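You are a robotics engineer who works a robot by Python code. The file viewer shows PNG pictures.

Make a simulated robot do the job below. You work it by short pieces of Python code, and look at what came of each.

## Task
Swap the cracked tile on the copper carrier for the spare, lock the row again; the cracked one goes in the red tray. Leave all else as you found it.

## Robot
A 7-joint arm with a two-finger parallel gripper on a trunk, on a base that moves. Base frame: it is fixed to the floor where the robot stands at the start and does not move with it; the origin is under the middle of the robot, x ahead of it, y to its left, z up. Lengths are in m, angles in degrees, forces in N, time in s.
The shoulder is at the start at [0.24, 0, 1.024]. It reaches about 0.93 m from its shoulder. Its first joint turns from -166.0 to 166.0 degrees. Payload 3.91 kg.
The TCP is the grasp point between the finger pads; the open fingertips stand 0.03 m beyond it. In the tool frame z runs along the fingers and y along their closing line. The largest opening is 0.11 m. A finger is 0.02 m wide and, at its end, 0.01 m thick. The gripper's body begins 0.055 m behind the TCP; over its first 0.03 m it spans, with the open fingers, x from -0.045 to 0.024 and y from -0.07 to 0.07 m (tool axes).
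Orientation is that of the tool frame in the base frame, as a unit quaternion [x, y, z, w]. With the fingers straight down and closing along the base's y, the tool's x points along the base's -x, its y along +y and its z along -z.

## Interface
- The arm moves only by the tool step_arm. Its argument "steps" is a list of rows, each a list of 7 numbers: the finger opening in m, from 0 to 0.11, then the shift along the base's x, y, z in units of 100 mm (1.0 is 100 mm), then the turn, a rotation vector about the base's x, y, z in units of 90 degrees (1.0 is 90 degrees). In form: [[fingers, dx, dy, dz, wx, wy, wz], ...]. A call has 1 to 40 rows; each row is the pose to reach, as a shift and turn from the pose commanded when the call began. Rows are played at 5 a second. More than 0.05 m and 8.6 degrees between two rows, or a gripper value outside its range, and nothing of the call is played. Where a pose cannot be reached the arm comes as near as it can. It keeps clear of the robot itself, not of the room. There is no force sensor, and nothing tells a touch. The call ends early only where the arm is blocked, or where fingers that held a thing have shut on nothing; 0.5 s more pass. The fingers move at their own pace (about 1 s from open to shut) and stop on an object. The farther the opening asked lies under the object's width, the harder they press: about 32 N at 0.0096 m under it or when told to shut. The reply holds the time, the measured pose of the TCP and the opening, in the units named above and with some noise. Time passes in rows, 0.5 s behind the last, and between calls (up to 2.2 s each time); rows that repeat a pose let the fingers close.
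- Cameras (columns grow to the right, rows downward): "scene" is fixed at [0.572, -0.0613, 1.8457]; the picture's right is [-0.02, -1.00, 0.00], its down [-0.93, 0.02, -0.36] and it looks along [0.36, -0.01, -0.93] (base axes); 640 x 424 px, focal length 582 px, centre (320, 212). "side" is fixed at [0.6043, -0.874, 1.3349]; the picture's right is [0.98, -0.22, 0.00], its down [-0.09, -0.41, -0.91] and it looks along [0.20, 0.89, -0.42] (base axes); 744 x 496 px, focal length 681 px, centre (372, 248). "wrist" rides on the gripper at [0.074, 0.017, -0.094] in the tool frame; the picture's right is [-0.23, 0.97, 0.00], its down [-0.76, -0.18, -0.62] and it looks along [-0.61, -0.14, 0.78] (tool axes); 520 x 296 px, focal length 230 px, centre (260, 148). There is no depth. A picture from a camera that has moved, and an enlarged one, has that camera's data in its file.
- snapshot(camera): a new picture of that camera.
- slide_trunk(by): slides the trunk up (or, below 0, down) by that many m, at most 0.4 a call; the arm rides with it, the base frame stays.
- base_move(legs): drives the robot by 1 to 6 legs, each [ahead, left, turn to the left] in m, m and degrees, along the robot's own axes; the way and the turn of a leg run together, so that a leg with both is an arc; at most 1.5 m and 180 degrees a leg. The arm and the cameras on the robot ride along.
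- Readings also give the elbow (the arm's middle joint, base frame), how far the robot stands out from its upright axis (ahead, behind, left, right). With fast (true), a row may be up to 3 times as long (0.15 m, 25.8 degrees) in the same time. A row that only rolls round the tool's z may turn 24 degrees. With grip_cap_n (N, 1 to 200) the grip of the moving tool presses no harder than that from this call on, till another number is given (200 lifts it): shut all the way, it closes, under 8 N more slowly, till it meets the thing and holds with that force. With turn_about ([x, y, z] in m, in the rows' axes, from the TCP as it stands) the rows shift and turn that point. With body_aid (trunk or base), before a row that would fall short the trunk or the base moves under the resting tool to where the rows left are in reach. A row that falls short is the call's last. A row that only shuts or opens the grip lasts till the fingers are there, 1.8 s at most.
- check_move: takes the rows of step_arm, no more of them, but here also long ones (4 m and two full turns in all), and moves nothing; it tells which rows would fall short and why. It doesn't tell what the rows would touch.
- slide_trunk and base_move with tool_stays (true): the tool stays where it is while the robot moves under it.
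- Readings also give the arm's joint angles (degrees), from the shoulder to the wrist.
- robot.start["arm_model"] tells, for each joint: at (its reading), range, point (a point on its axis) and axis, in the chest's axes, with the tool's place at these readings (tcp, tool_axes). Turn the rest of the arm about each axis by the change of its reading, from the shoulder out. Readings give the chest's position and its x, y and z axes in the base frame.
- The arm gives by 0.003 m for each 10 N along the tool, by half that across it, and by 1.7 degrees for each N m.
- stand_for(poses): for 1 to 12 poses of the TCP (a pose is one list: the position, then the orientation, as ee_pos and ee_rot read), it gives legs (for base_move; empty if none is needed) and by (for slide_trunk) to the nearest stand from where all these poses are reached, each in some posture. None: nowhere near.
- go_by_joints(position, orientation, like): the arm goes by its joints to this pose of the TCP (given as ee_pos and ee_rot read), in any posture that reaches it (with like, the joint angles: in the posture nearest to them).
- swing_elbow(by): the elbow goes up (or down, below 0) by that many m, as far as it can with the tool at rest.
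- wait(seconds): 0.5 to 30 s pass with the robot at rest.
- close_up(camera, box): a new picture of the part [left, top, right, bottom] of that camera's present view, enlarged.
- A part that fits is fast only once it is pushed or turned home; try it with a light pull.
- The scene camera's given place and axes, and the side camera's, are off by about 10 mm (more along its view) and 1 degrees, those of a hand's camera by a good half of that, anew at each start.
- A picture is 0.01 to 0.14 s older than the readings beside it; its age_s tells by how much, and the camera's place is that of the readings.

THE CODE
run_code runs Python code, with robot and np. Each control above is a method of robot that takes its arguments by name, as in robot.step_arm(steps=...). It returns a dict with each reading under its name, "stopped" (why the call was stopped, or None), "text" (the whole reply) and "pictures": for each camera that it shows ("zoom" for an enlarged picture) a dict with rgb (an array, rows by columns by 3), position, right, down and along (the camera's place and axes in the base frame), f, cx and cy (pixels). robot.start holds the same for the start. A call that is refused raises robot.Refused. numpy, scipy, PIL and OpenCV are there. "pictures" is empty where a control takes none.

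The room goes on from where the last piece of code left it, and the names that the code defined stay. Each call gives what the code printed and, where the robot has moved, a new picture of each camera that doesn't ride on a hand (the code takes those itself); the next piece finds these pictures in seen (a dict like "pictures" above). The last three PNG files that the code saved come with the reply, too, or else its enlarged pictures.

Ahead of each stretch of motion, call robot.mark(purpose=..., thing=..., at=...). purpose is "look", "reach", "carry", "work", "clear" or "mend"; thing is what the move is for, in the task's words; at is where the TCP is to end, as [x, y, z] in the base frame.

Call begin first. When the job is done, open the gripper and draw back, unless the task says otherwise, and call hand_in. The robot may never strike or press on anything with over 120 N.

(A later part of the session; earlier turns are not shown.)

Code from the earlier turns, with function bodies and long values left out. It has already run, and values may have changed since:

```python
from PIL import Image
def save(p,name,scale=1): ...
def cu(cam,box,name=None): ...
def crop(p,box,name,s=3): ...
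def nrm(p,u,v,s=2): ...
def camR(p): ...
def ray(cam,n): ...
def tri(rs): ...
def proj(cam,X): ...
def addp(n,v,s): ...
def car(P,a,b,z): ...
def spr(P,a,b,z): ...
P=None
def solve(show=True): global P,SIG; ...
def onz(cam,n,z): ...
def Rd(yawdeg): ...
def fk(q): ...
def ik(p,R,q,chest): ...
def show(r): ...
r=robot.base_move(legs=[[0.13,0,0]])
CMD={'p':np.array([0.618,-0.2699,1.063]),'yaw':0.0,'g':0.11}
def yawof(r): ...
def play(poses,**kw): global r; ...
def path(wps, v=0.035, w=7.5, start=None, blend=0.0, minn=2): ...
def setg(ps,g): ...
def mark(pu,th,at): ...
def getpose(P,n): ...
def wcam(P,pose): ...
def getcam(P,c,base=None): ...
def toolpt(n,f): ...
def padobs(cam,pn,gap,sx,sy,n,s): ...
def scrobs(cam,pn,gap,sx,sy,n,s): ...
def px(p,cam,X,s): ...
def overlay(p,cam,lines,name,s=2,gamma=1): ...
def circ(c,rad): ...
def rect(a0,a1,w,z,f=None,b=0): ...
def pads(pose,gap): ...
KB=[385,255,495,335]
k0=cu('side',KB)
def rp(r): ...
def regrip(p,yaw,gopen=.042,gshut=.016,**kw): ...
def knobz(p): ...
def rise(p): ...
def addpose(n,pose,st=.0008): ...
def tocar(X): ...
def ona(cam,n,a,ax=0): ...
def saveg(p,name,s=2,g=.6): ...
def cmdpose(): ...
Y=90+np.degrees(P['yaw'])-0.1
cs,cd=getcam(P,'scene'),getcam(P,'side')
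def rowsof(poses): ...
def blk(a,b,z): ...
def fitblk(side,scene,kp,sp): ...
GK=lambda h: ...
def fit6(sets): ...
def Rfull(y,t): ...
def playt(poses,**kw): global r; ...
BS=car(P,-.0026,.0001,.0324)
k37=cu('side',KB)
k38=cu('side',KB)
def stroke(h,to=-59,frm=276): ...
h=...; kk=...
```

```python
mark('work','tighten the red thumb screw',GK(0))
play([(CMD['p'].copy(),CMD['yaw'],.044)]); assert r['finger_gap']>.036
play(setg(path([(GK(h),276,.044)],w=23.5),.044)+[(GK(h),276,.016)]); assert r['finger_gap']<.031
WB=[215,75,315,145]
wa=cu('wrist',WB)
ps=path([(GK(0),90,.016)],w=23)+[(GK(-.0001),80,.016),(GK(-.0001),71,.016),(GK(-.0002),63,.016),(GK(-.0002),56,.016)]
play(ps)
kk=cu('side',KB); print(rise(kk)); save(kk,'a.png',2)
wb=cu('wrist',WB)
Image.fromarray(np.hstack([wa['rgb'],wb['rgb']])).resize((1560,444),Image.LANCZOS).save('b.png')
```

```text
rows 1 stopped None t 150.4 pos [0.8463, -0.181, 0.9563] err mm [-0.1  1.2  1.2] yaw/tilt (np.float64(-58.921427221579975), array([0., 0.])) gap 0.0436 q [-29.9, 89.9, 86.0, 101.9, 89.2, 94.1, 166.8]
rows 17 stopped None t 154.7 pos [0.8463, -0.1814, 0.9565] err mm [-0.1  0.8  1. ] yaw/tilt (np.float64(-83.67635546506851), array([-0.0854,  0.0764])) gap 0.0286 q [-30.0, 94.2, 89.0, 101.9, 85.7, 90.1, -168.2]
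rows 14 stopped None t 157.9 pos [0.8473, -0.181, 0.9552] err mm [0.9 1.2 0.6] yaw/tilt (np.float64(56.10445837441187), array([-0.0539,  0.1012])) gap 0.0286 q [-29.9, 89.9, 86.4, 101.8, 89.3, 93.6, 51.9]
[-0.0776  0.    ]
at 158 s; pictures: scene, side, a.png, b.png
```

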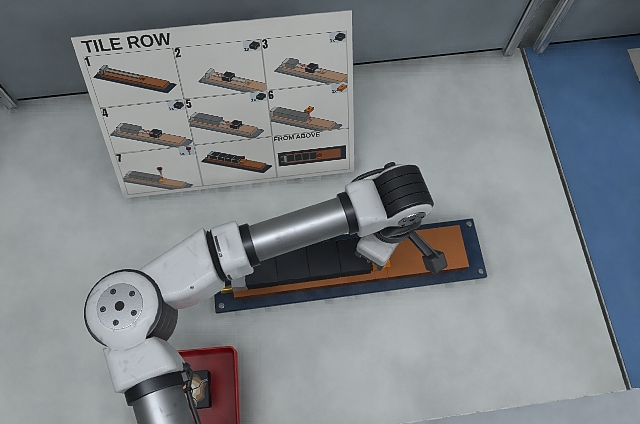

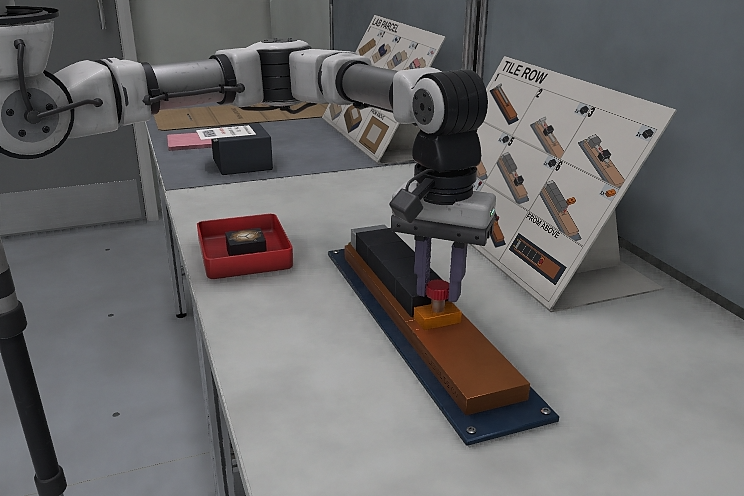

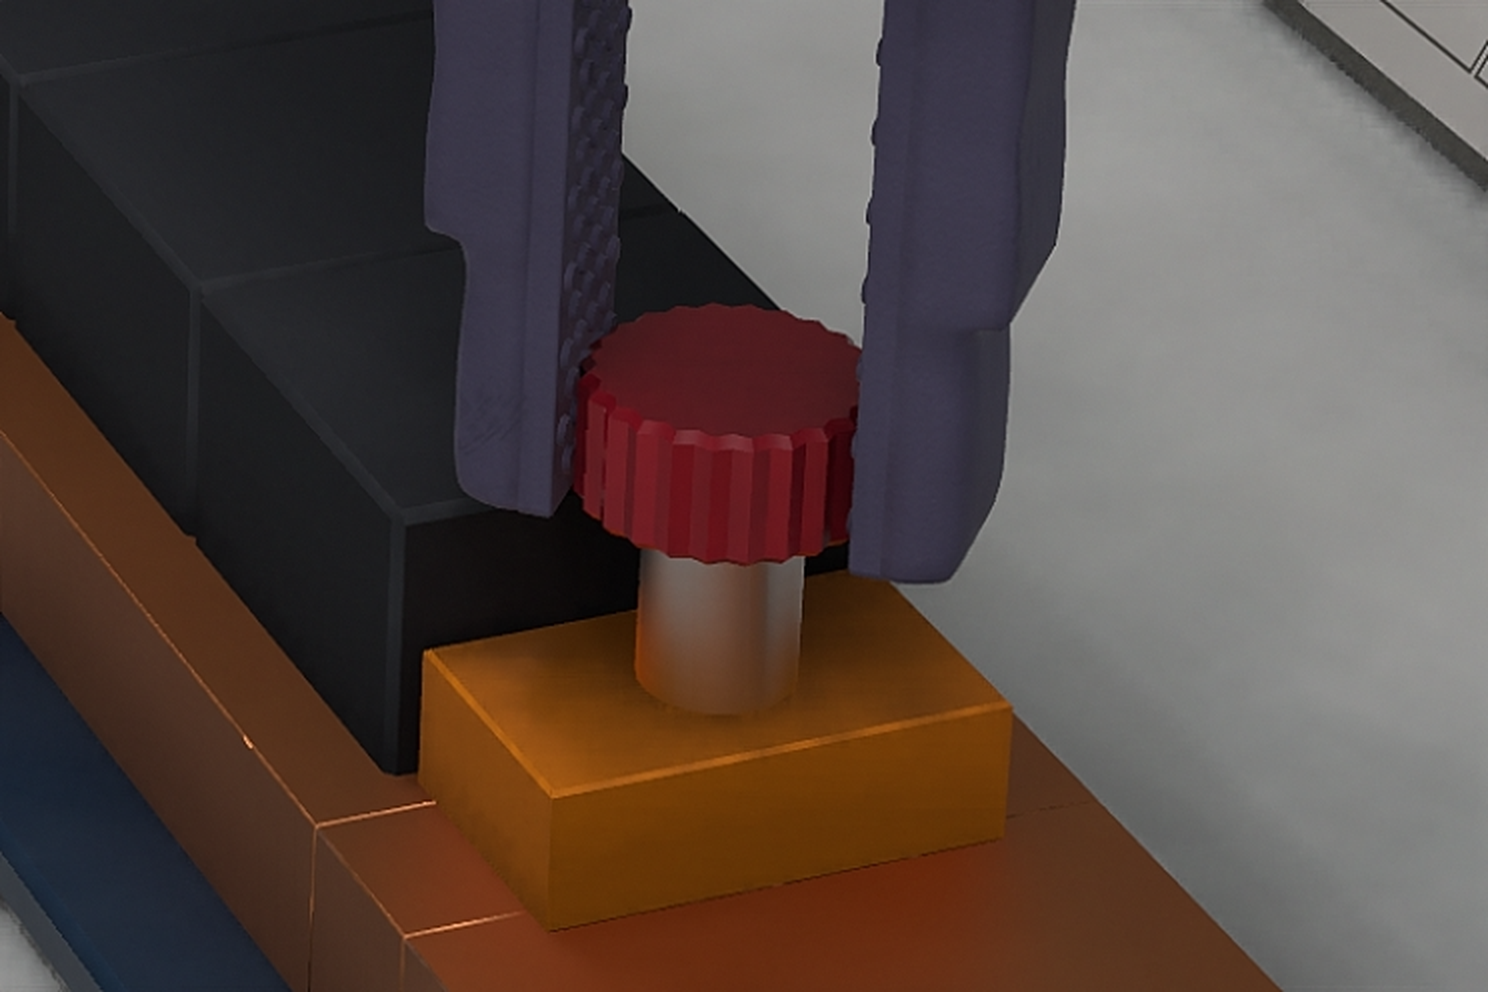

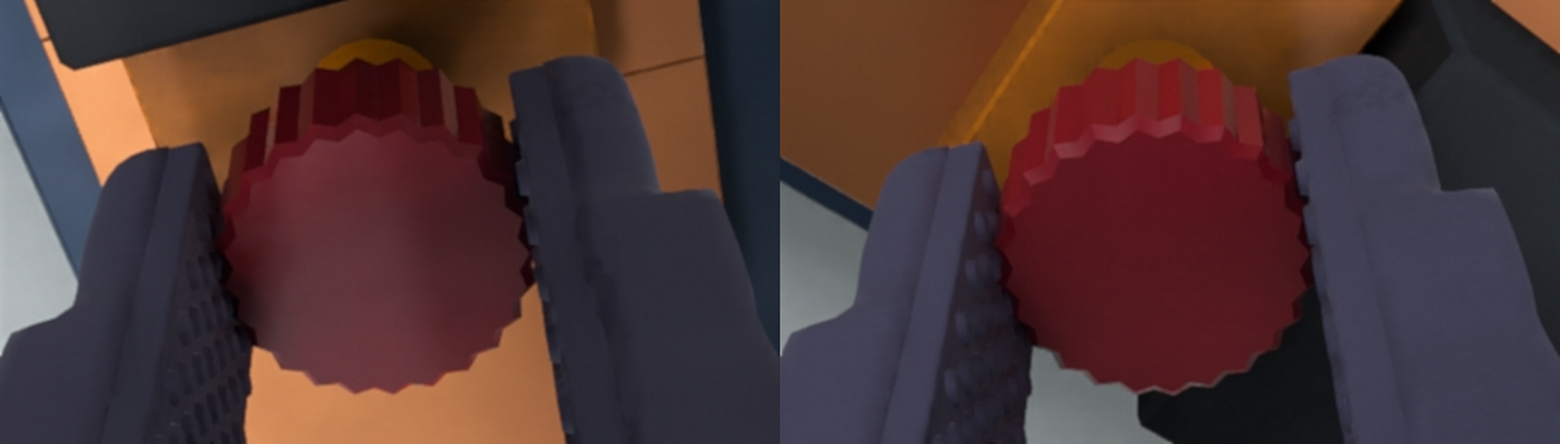

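```python
mark('work','tighten the red thumb screw',GK(0))
play([(GK(-.0002),50,.016),(GK(-.0002),44,.016)])
kk2=cu('side',KB); print(rise(kk2))
wc=cu('wrist',WB)
Image.fromarray(np.hstack([wb['rgb'],wc['rgb']])).resize((1560,444),Image.LANCZOS).save('b.png')
Image.fromarray(np.hstack([kk['rgb'][130:480,200:520],kk2['rgb'][130:480,200:520]])).resize((1280,700),Image.LANCZOS).save('a.png')
```

```text
rows 2 stopped None t 158.7 pos [0.8473, -0.181, 0.9552] err mm [0.9 1.2 0.6] yaw/tilt (np.float64(44.04965202941144), array([-0.043 ,  0.1062])) gap 0.0286 q [-29.9, 90.0, 86.5, 101.8, 89.2, 93.5, 64.0]
[-0.1441 -0.0111]
at 159 s; pictures: scene, side, b.png, a.png
```

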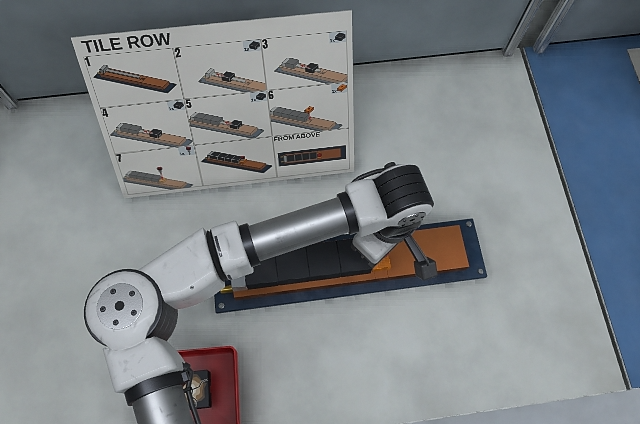

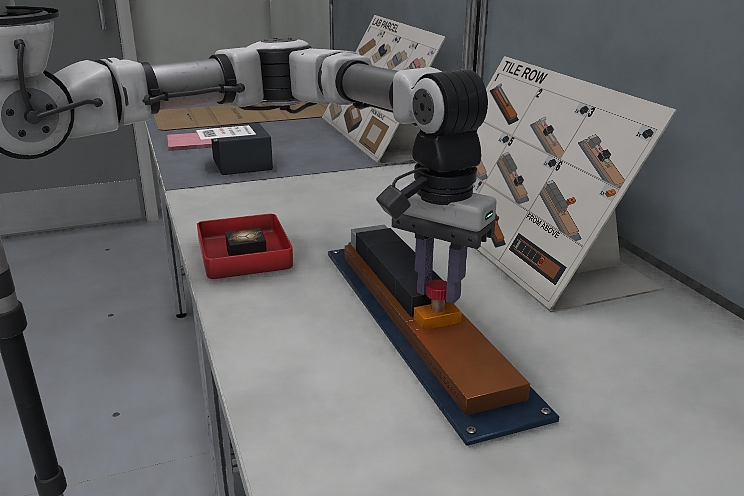

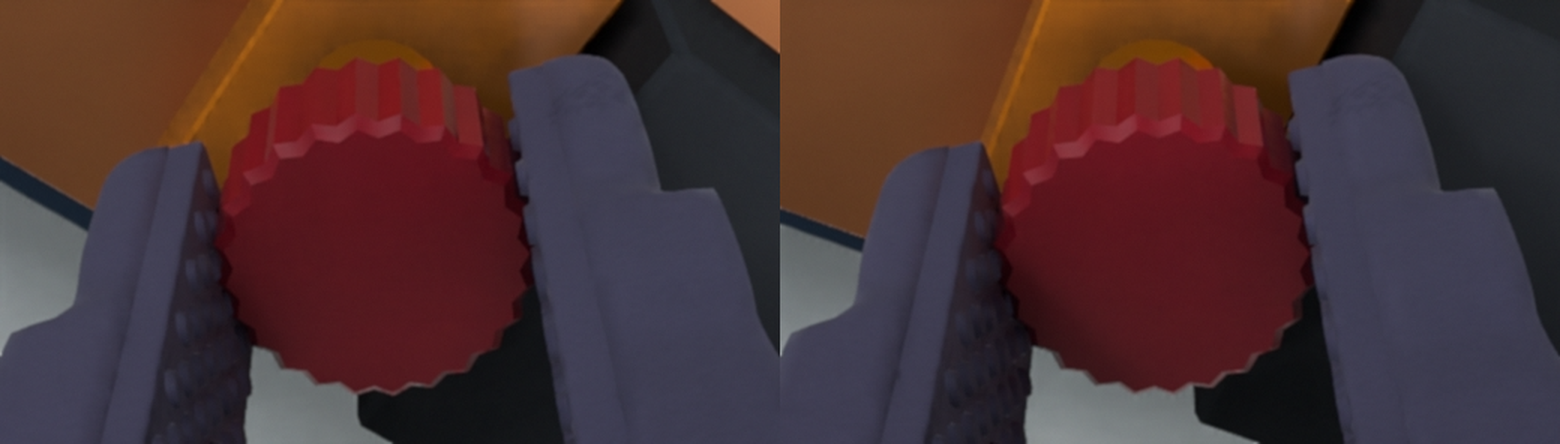

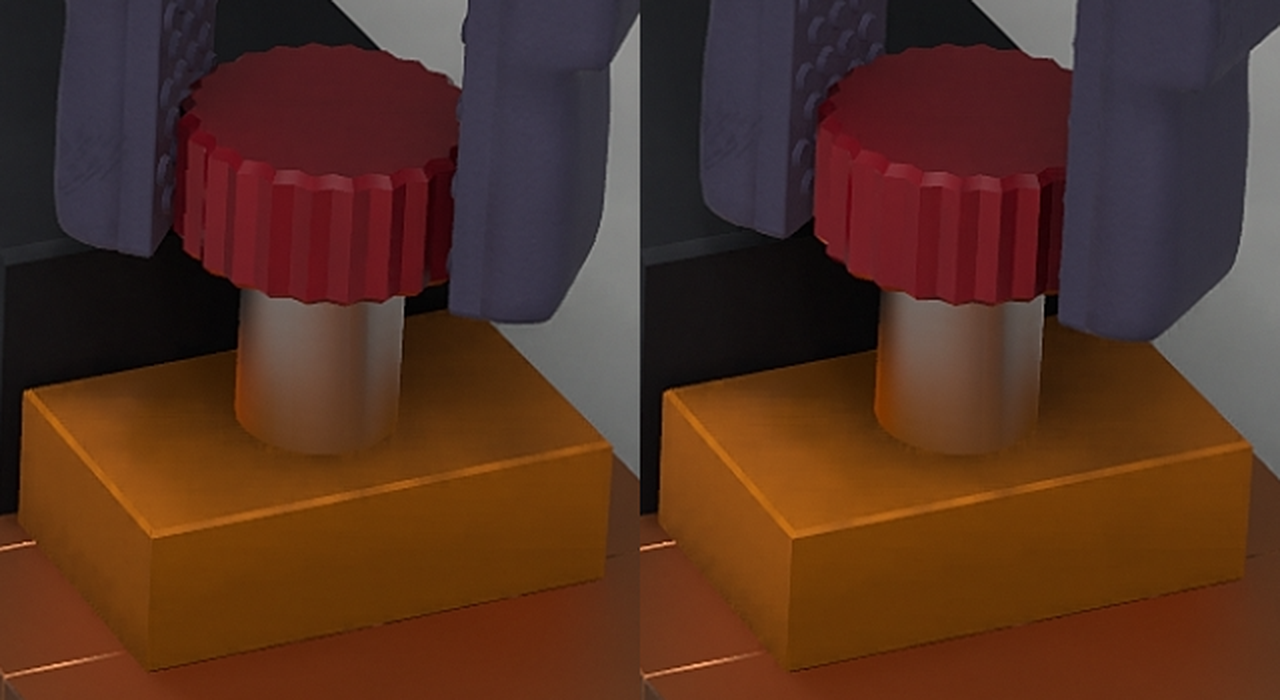

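```python
play([(GK(-.0002),37,.016),(GK(-.0002),30,.016),(GK(-.0002),24,.016)])
kk3=cu('side',KB); print(rise(kk3))
wd=cu('wrist',WB)
Image.fromarray(np.hstack([wc['rgb'],wd['rgb']])).resize((1560,444),Image.LANCZOS).save('b.png')
Image.fromarray(np.hstack([kk2['rgb'][130:480,200:520],kk3['rgb'][130:480,200:520]])).resize((1280,700),Image.LANCZOS).save('a.png')
```

```text
rows 3 stopped None t 159.6 pos [0.8475, -0.181, 0.9551] err mm [1.1 1.2 0.5] yaw/tilt (np.float64(25.070046700422427), array([0., 0.])) gap 0.0285 q [-29.9, 90.1, 86.6, 101.8, 89.1, 93.4, 83.1]
[-0.2328  1.9399]
at 160 s; pictures: scene, side, b.png, a.png
```

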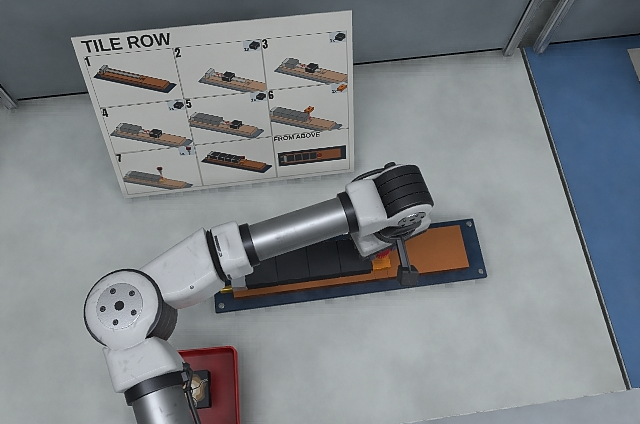

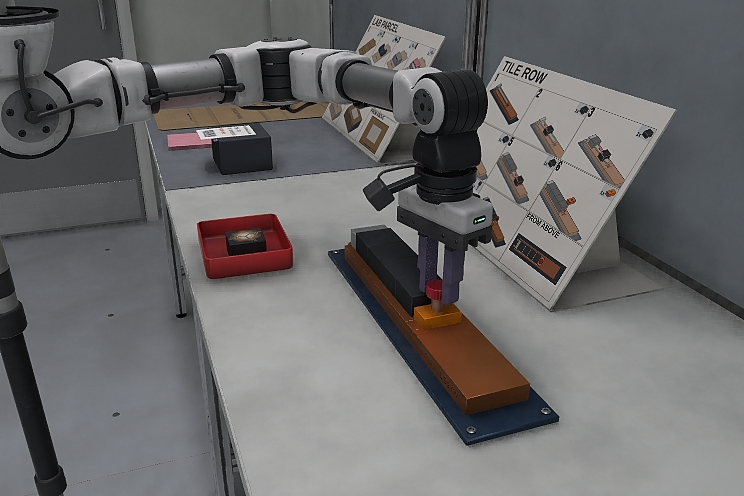

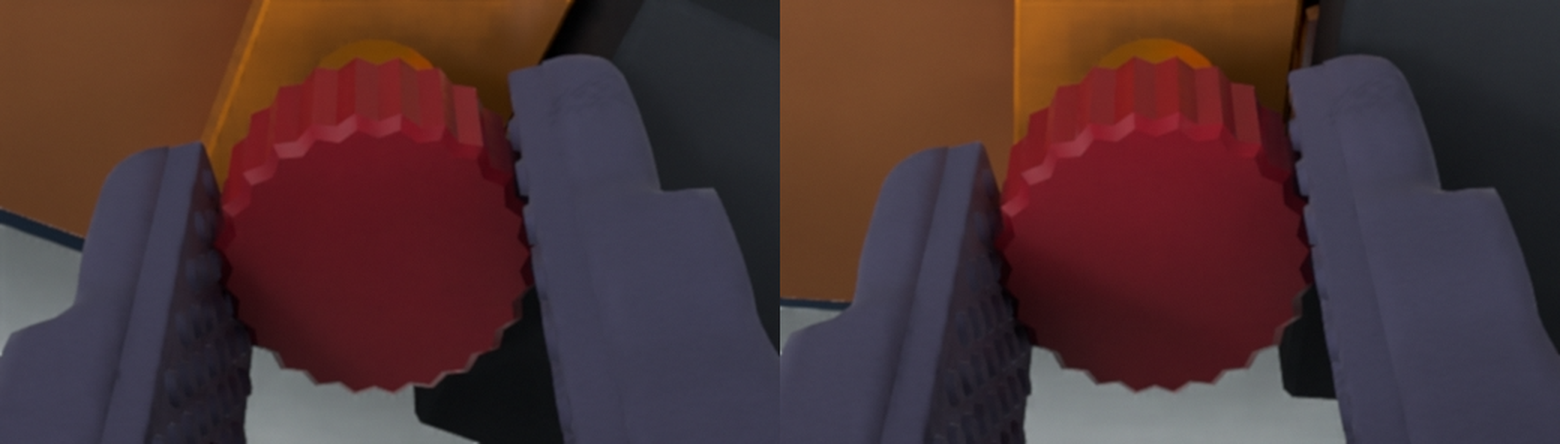

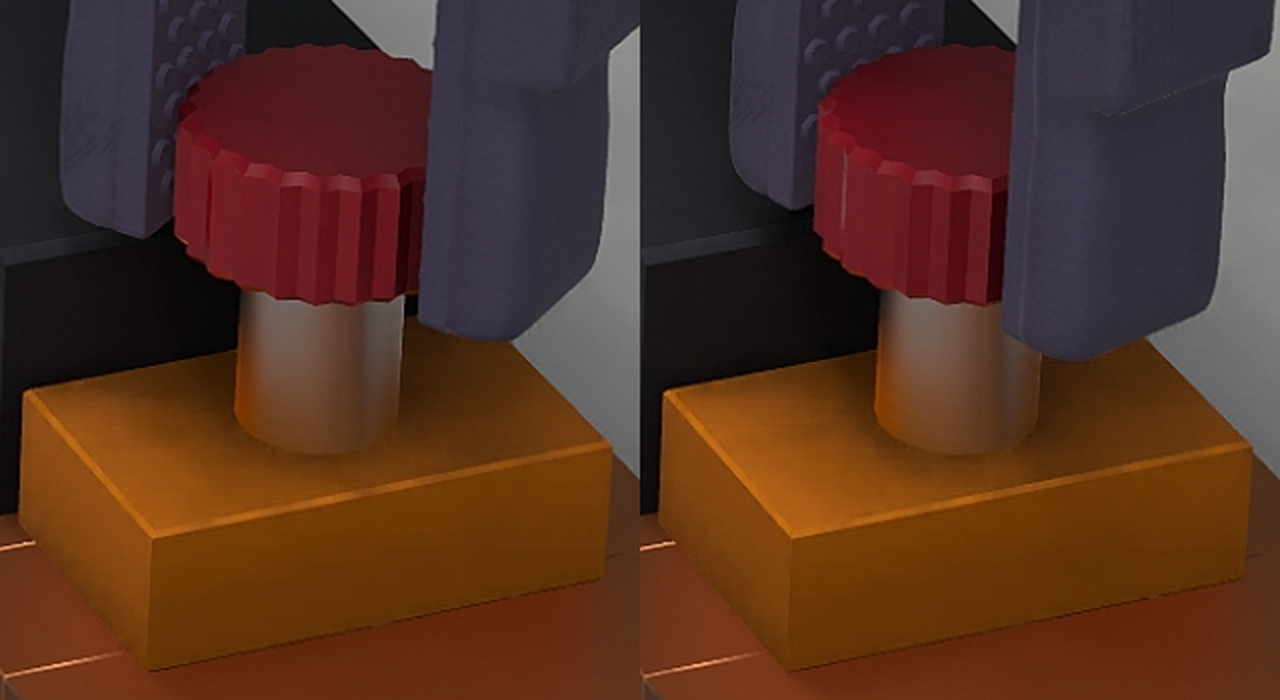

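```python
mark('work','check the red thumb screw with a light pull',GK(.003))
play([(GK(.0015),24,.016),(GK(.003),24,.016)])
kk4=cu('side',KB); print(rise(kk4))
Image.fromarray(np.hstack([kk3['rgb'][130:480,200:520],kk4['rgb'][130:480,200:520]])).resize((1280,700),Image.LANCZOS).save('a.png')
```

```text
rows 2 stopped None t 160.1 pos [0.8474, -0.181, 0.9552] err mm [ 1.   1.2 -2.6] yaw/tilt (np.float64(24.709629888596734), array([ 0.0245, -0.1119])) gap 0.0285 q [-30.0, 90.2, 86.5, 102.0, 89.1, 93.4, 83.3]
[-0.2328  1.9843]
at 160 s; pictures: scene, side, a.png
```

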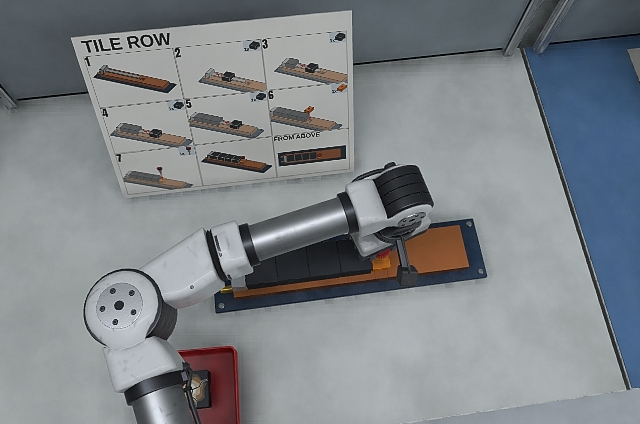

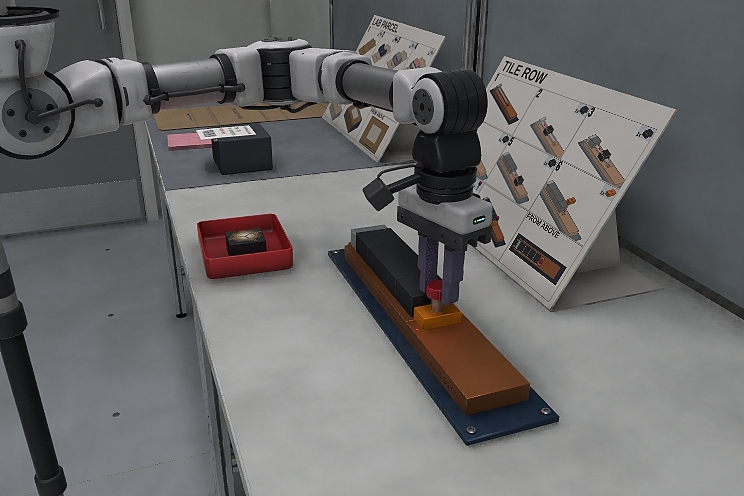

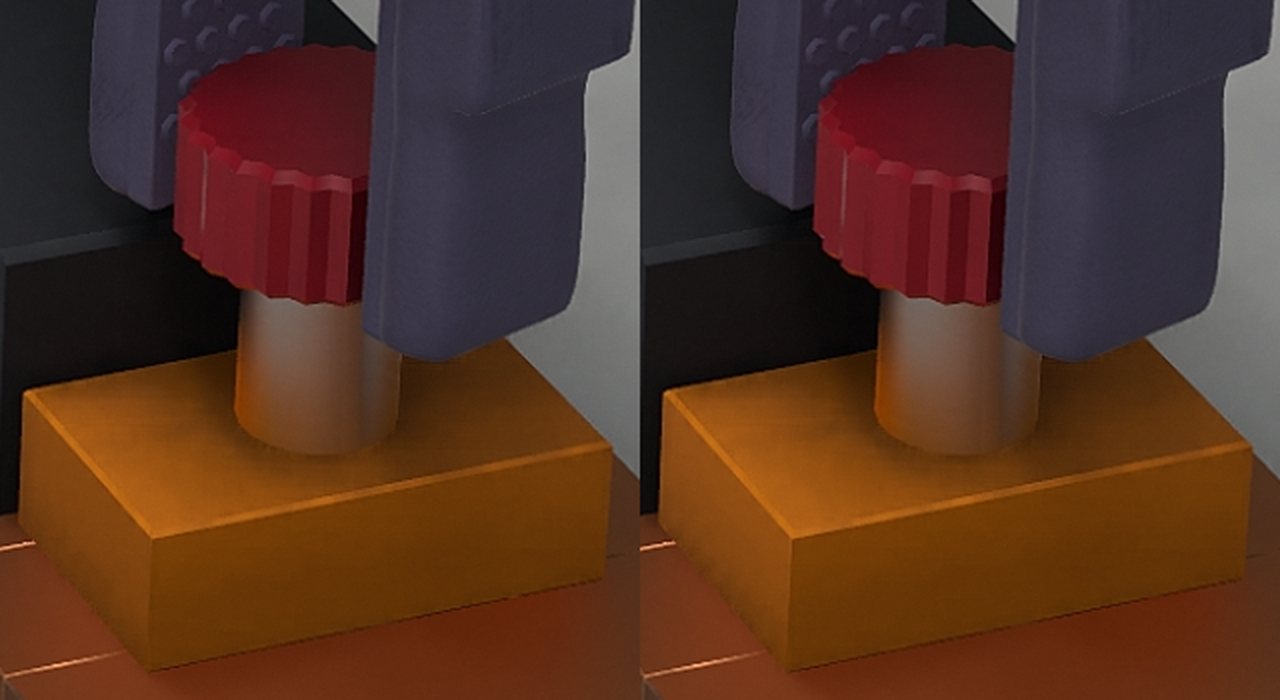

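```python
END=np.array([0.66,-0.22,1.05])
mark('clear','red thumb screw',END)
play([(CMD['p'].copy(),24,.07)]); assert r['finger_gap']>.06
play(setg(path([(GK(.05),24,.11),(END,24,.11)],v=.033,blend=.8),.11))
f1=cu('side',KB); print(rise(f1))
Image.fromarray(np.hstack([k0['rgb'][100:490,150:560],f1['rgb'][100:490,150:560]])).resize((1640,780),Image.LANCZOS).save('a.png')
saveg(cu('side',[180,190,570,450]),'b.png',2,.75)
saveg(cu('scene',[130,190,500,424]),'c.png',2,.75)
```

```text
rows 1 stopped None t 161.3 pos [0.8458, -0.1813, 0.9561] err mm [-0.6  0.9 -1.7] yaw/tilt (np.float64(23.789102852991952), array([ 0.0236, -0.1122])) gap 0.07 q [-30.0, 90.3, 86.4, 102.0, 89.0, 93.5, 84.1]
rows 9 stopped None t 163.5 pos [0.6599, -0.2196, 1.0508] err mm [-0.1  0.4  0.8] yaw/tilt (np.float64(23.901317763294227), array([0.1121, 0.0237])) gap 0.1101 q [-27.8, 98.6, 73.6, 127.7, 73.2, 97.5, 53.9]
[-0.0333  0.    ]
at 164 s; pictures: scene, side, a.png, b.png, c.png
```

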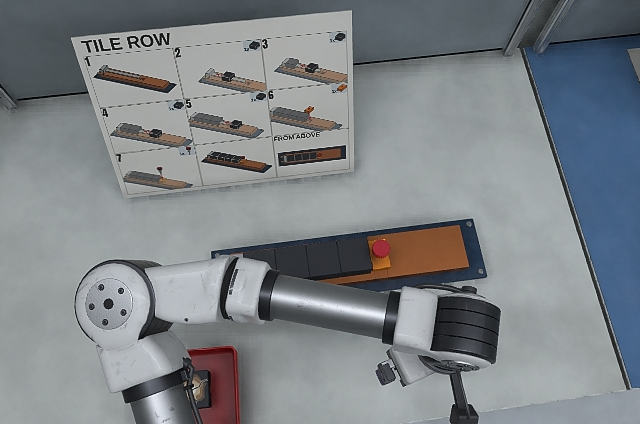

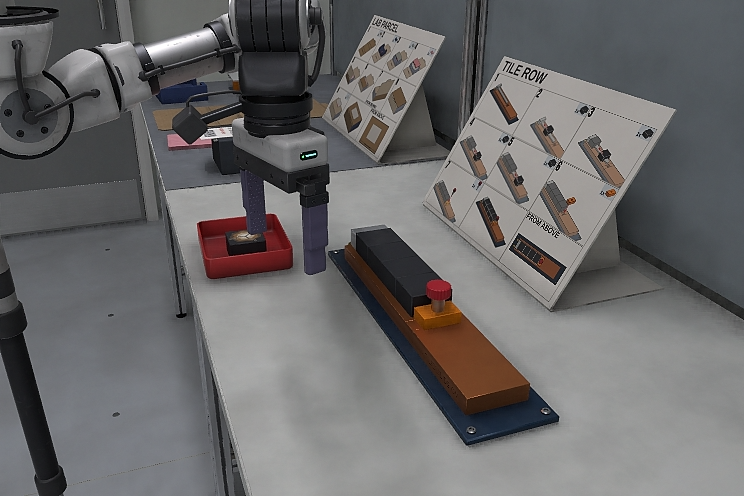

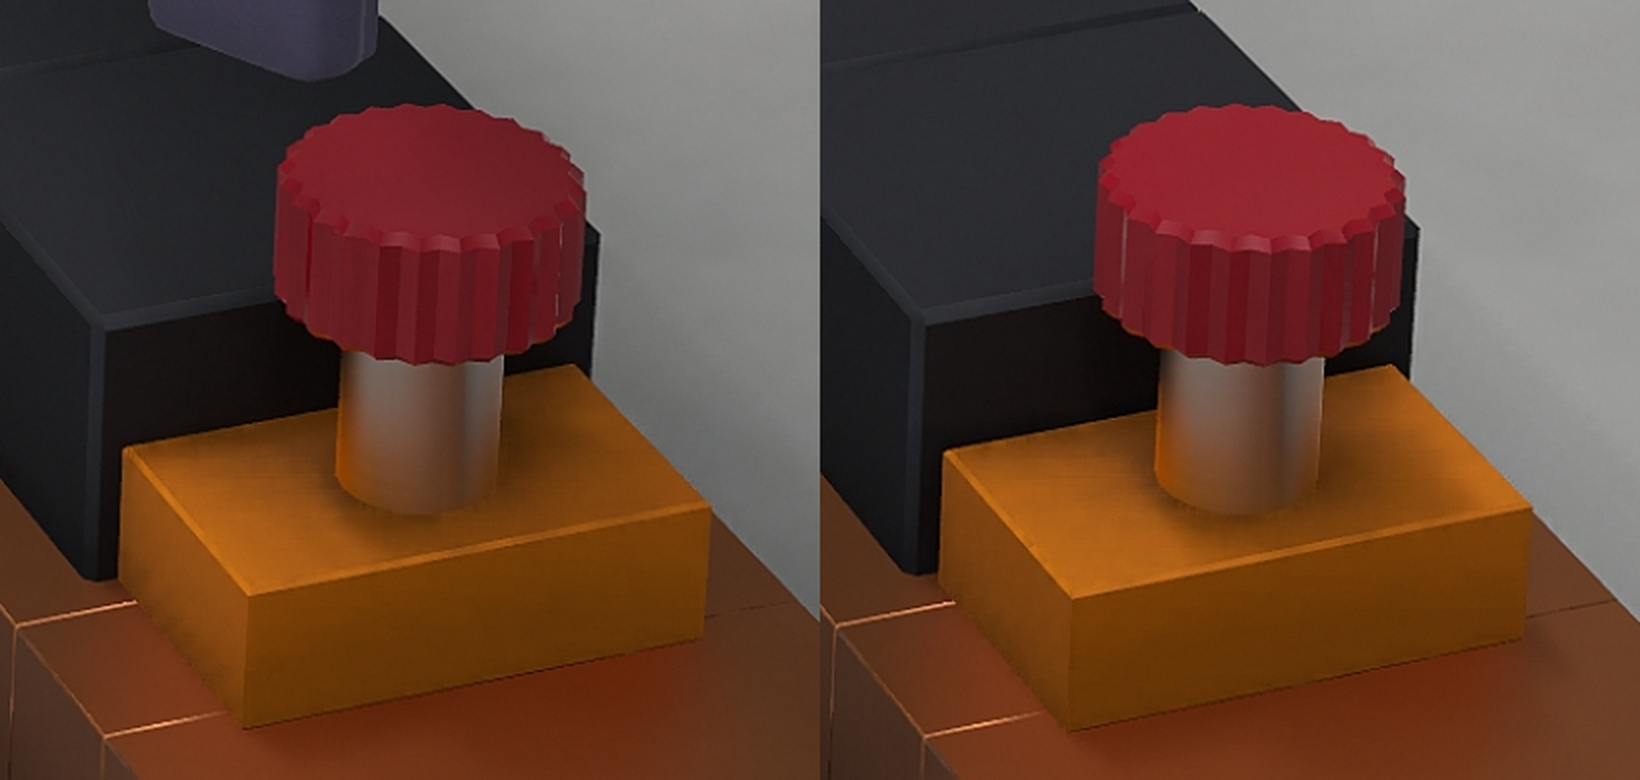

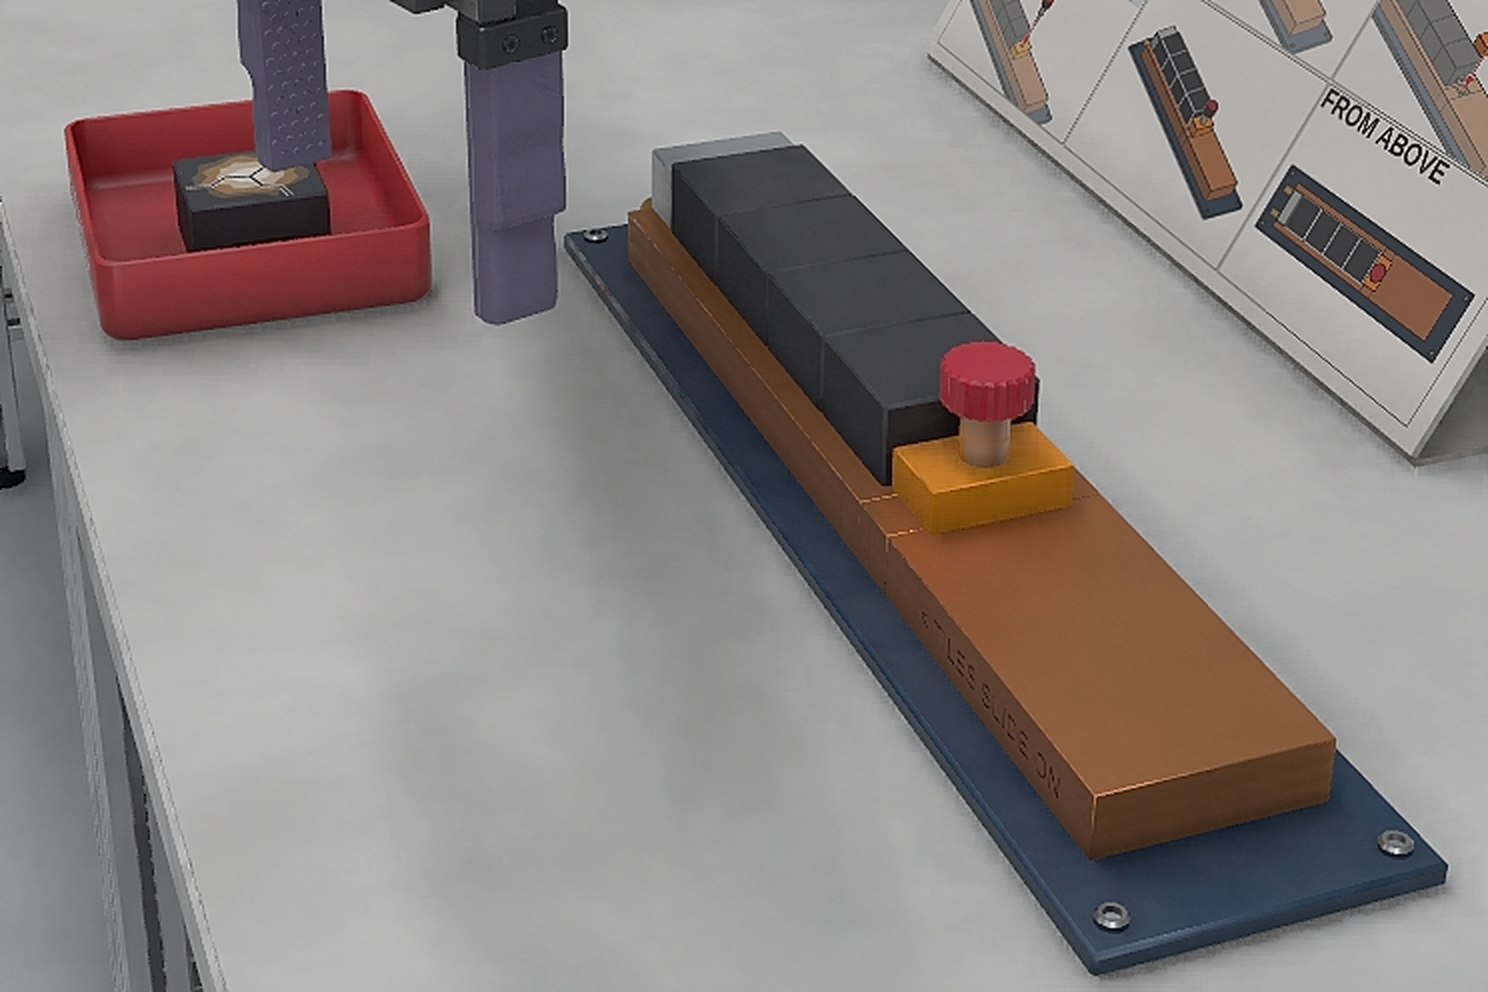

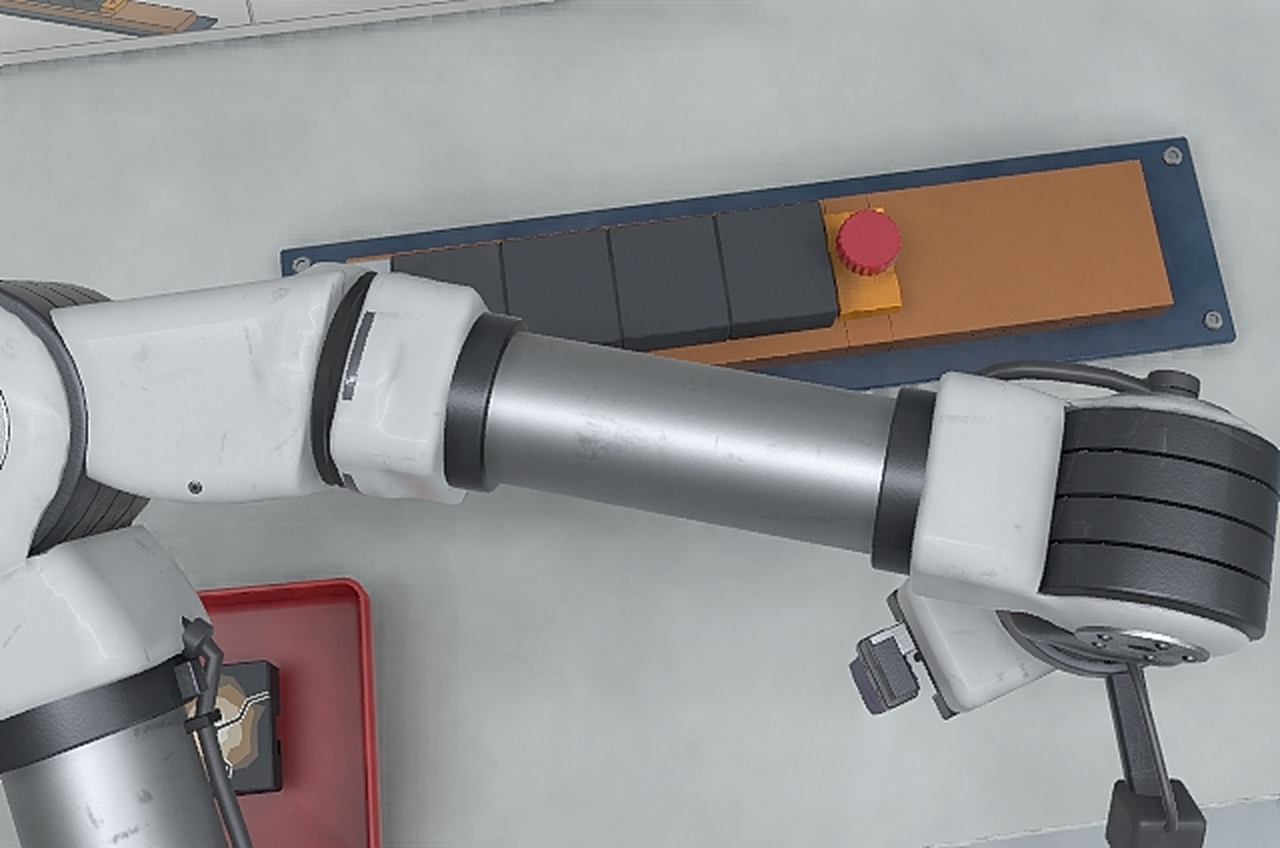

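Request:
hand_in()

```text
Handed in.
```

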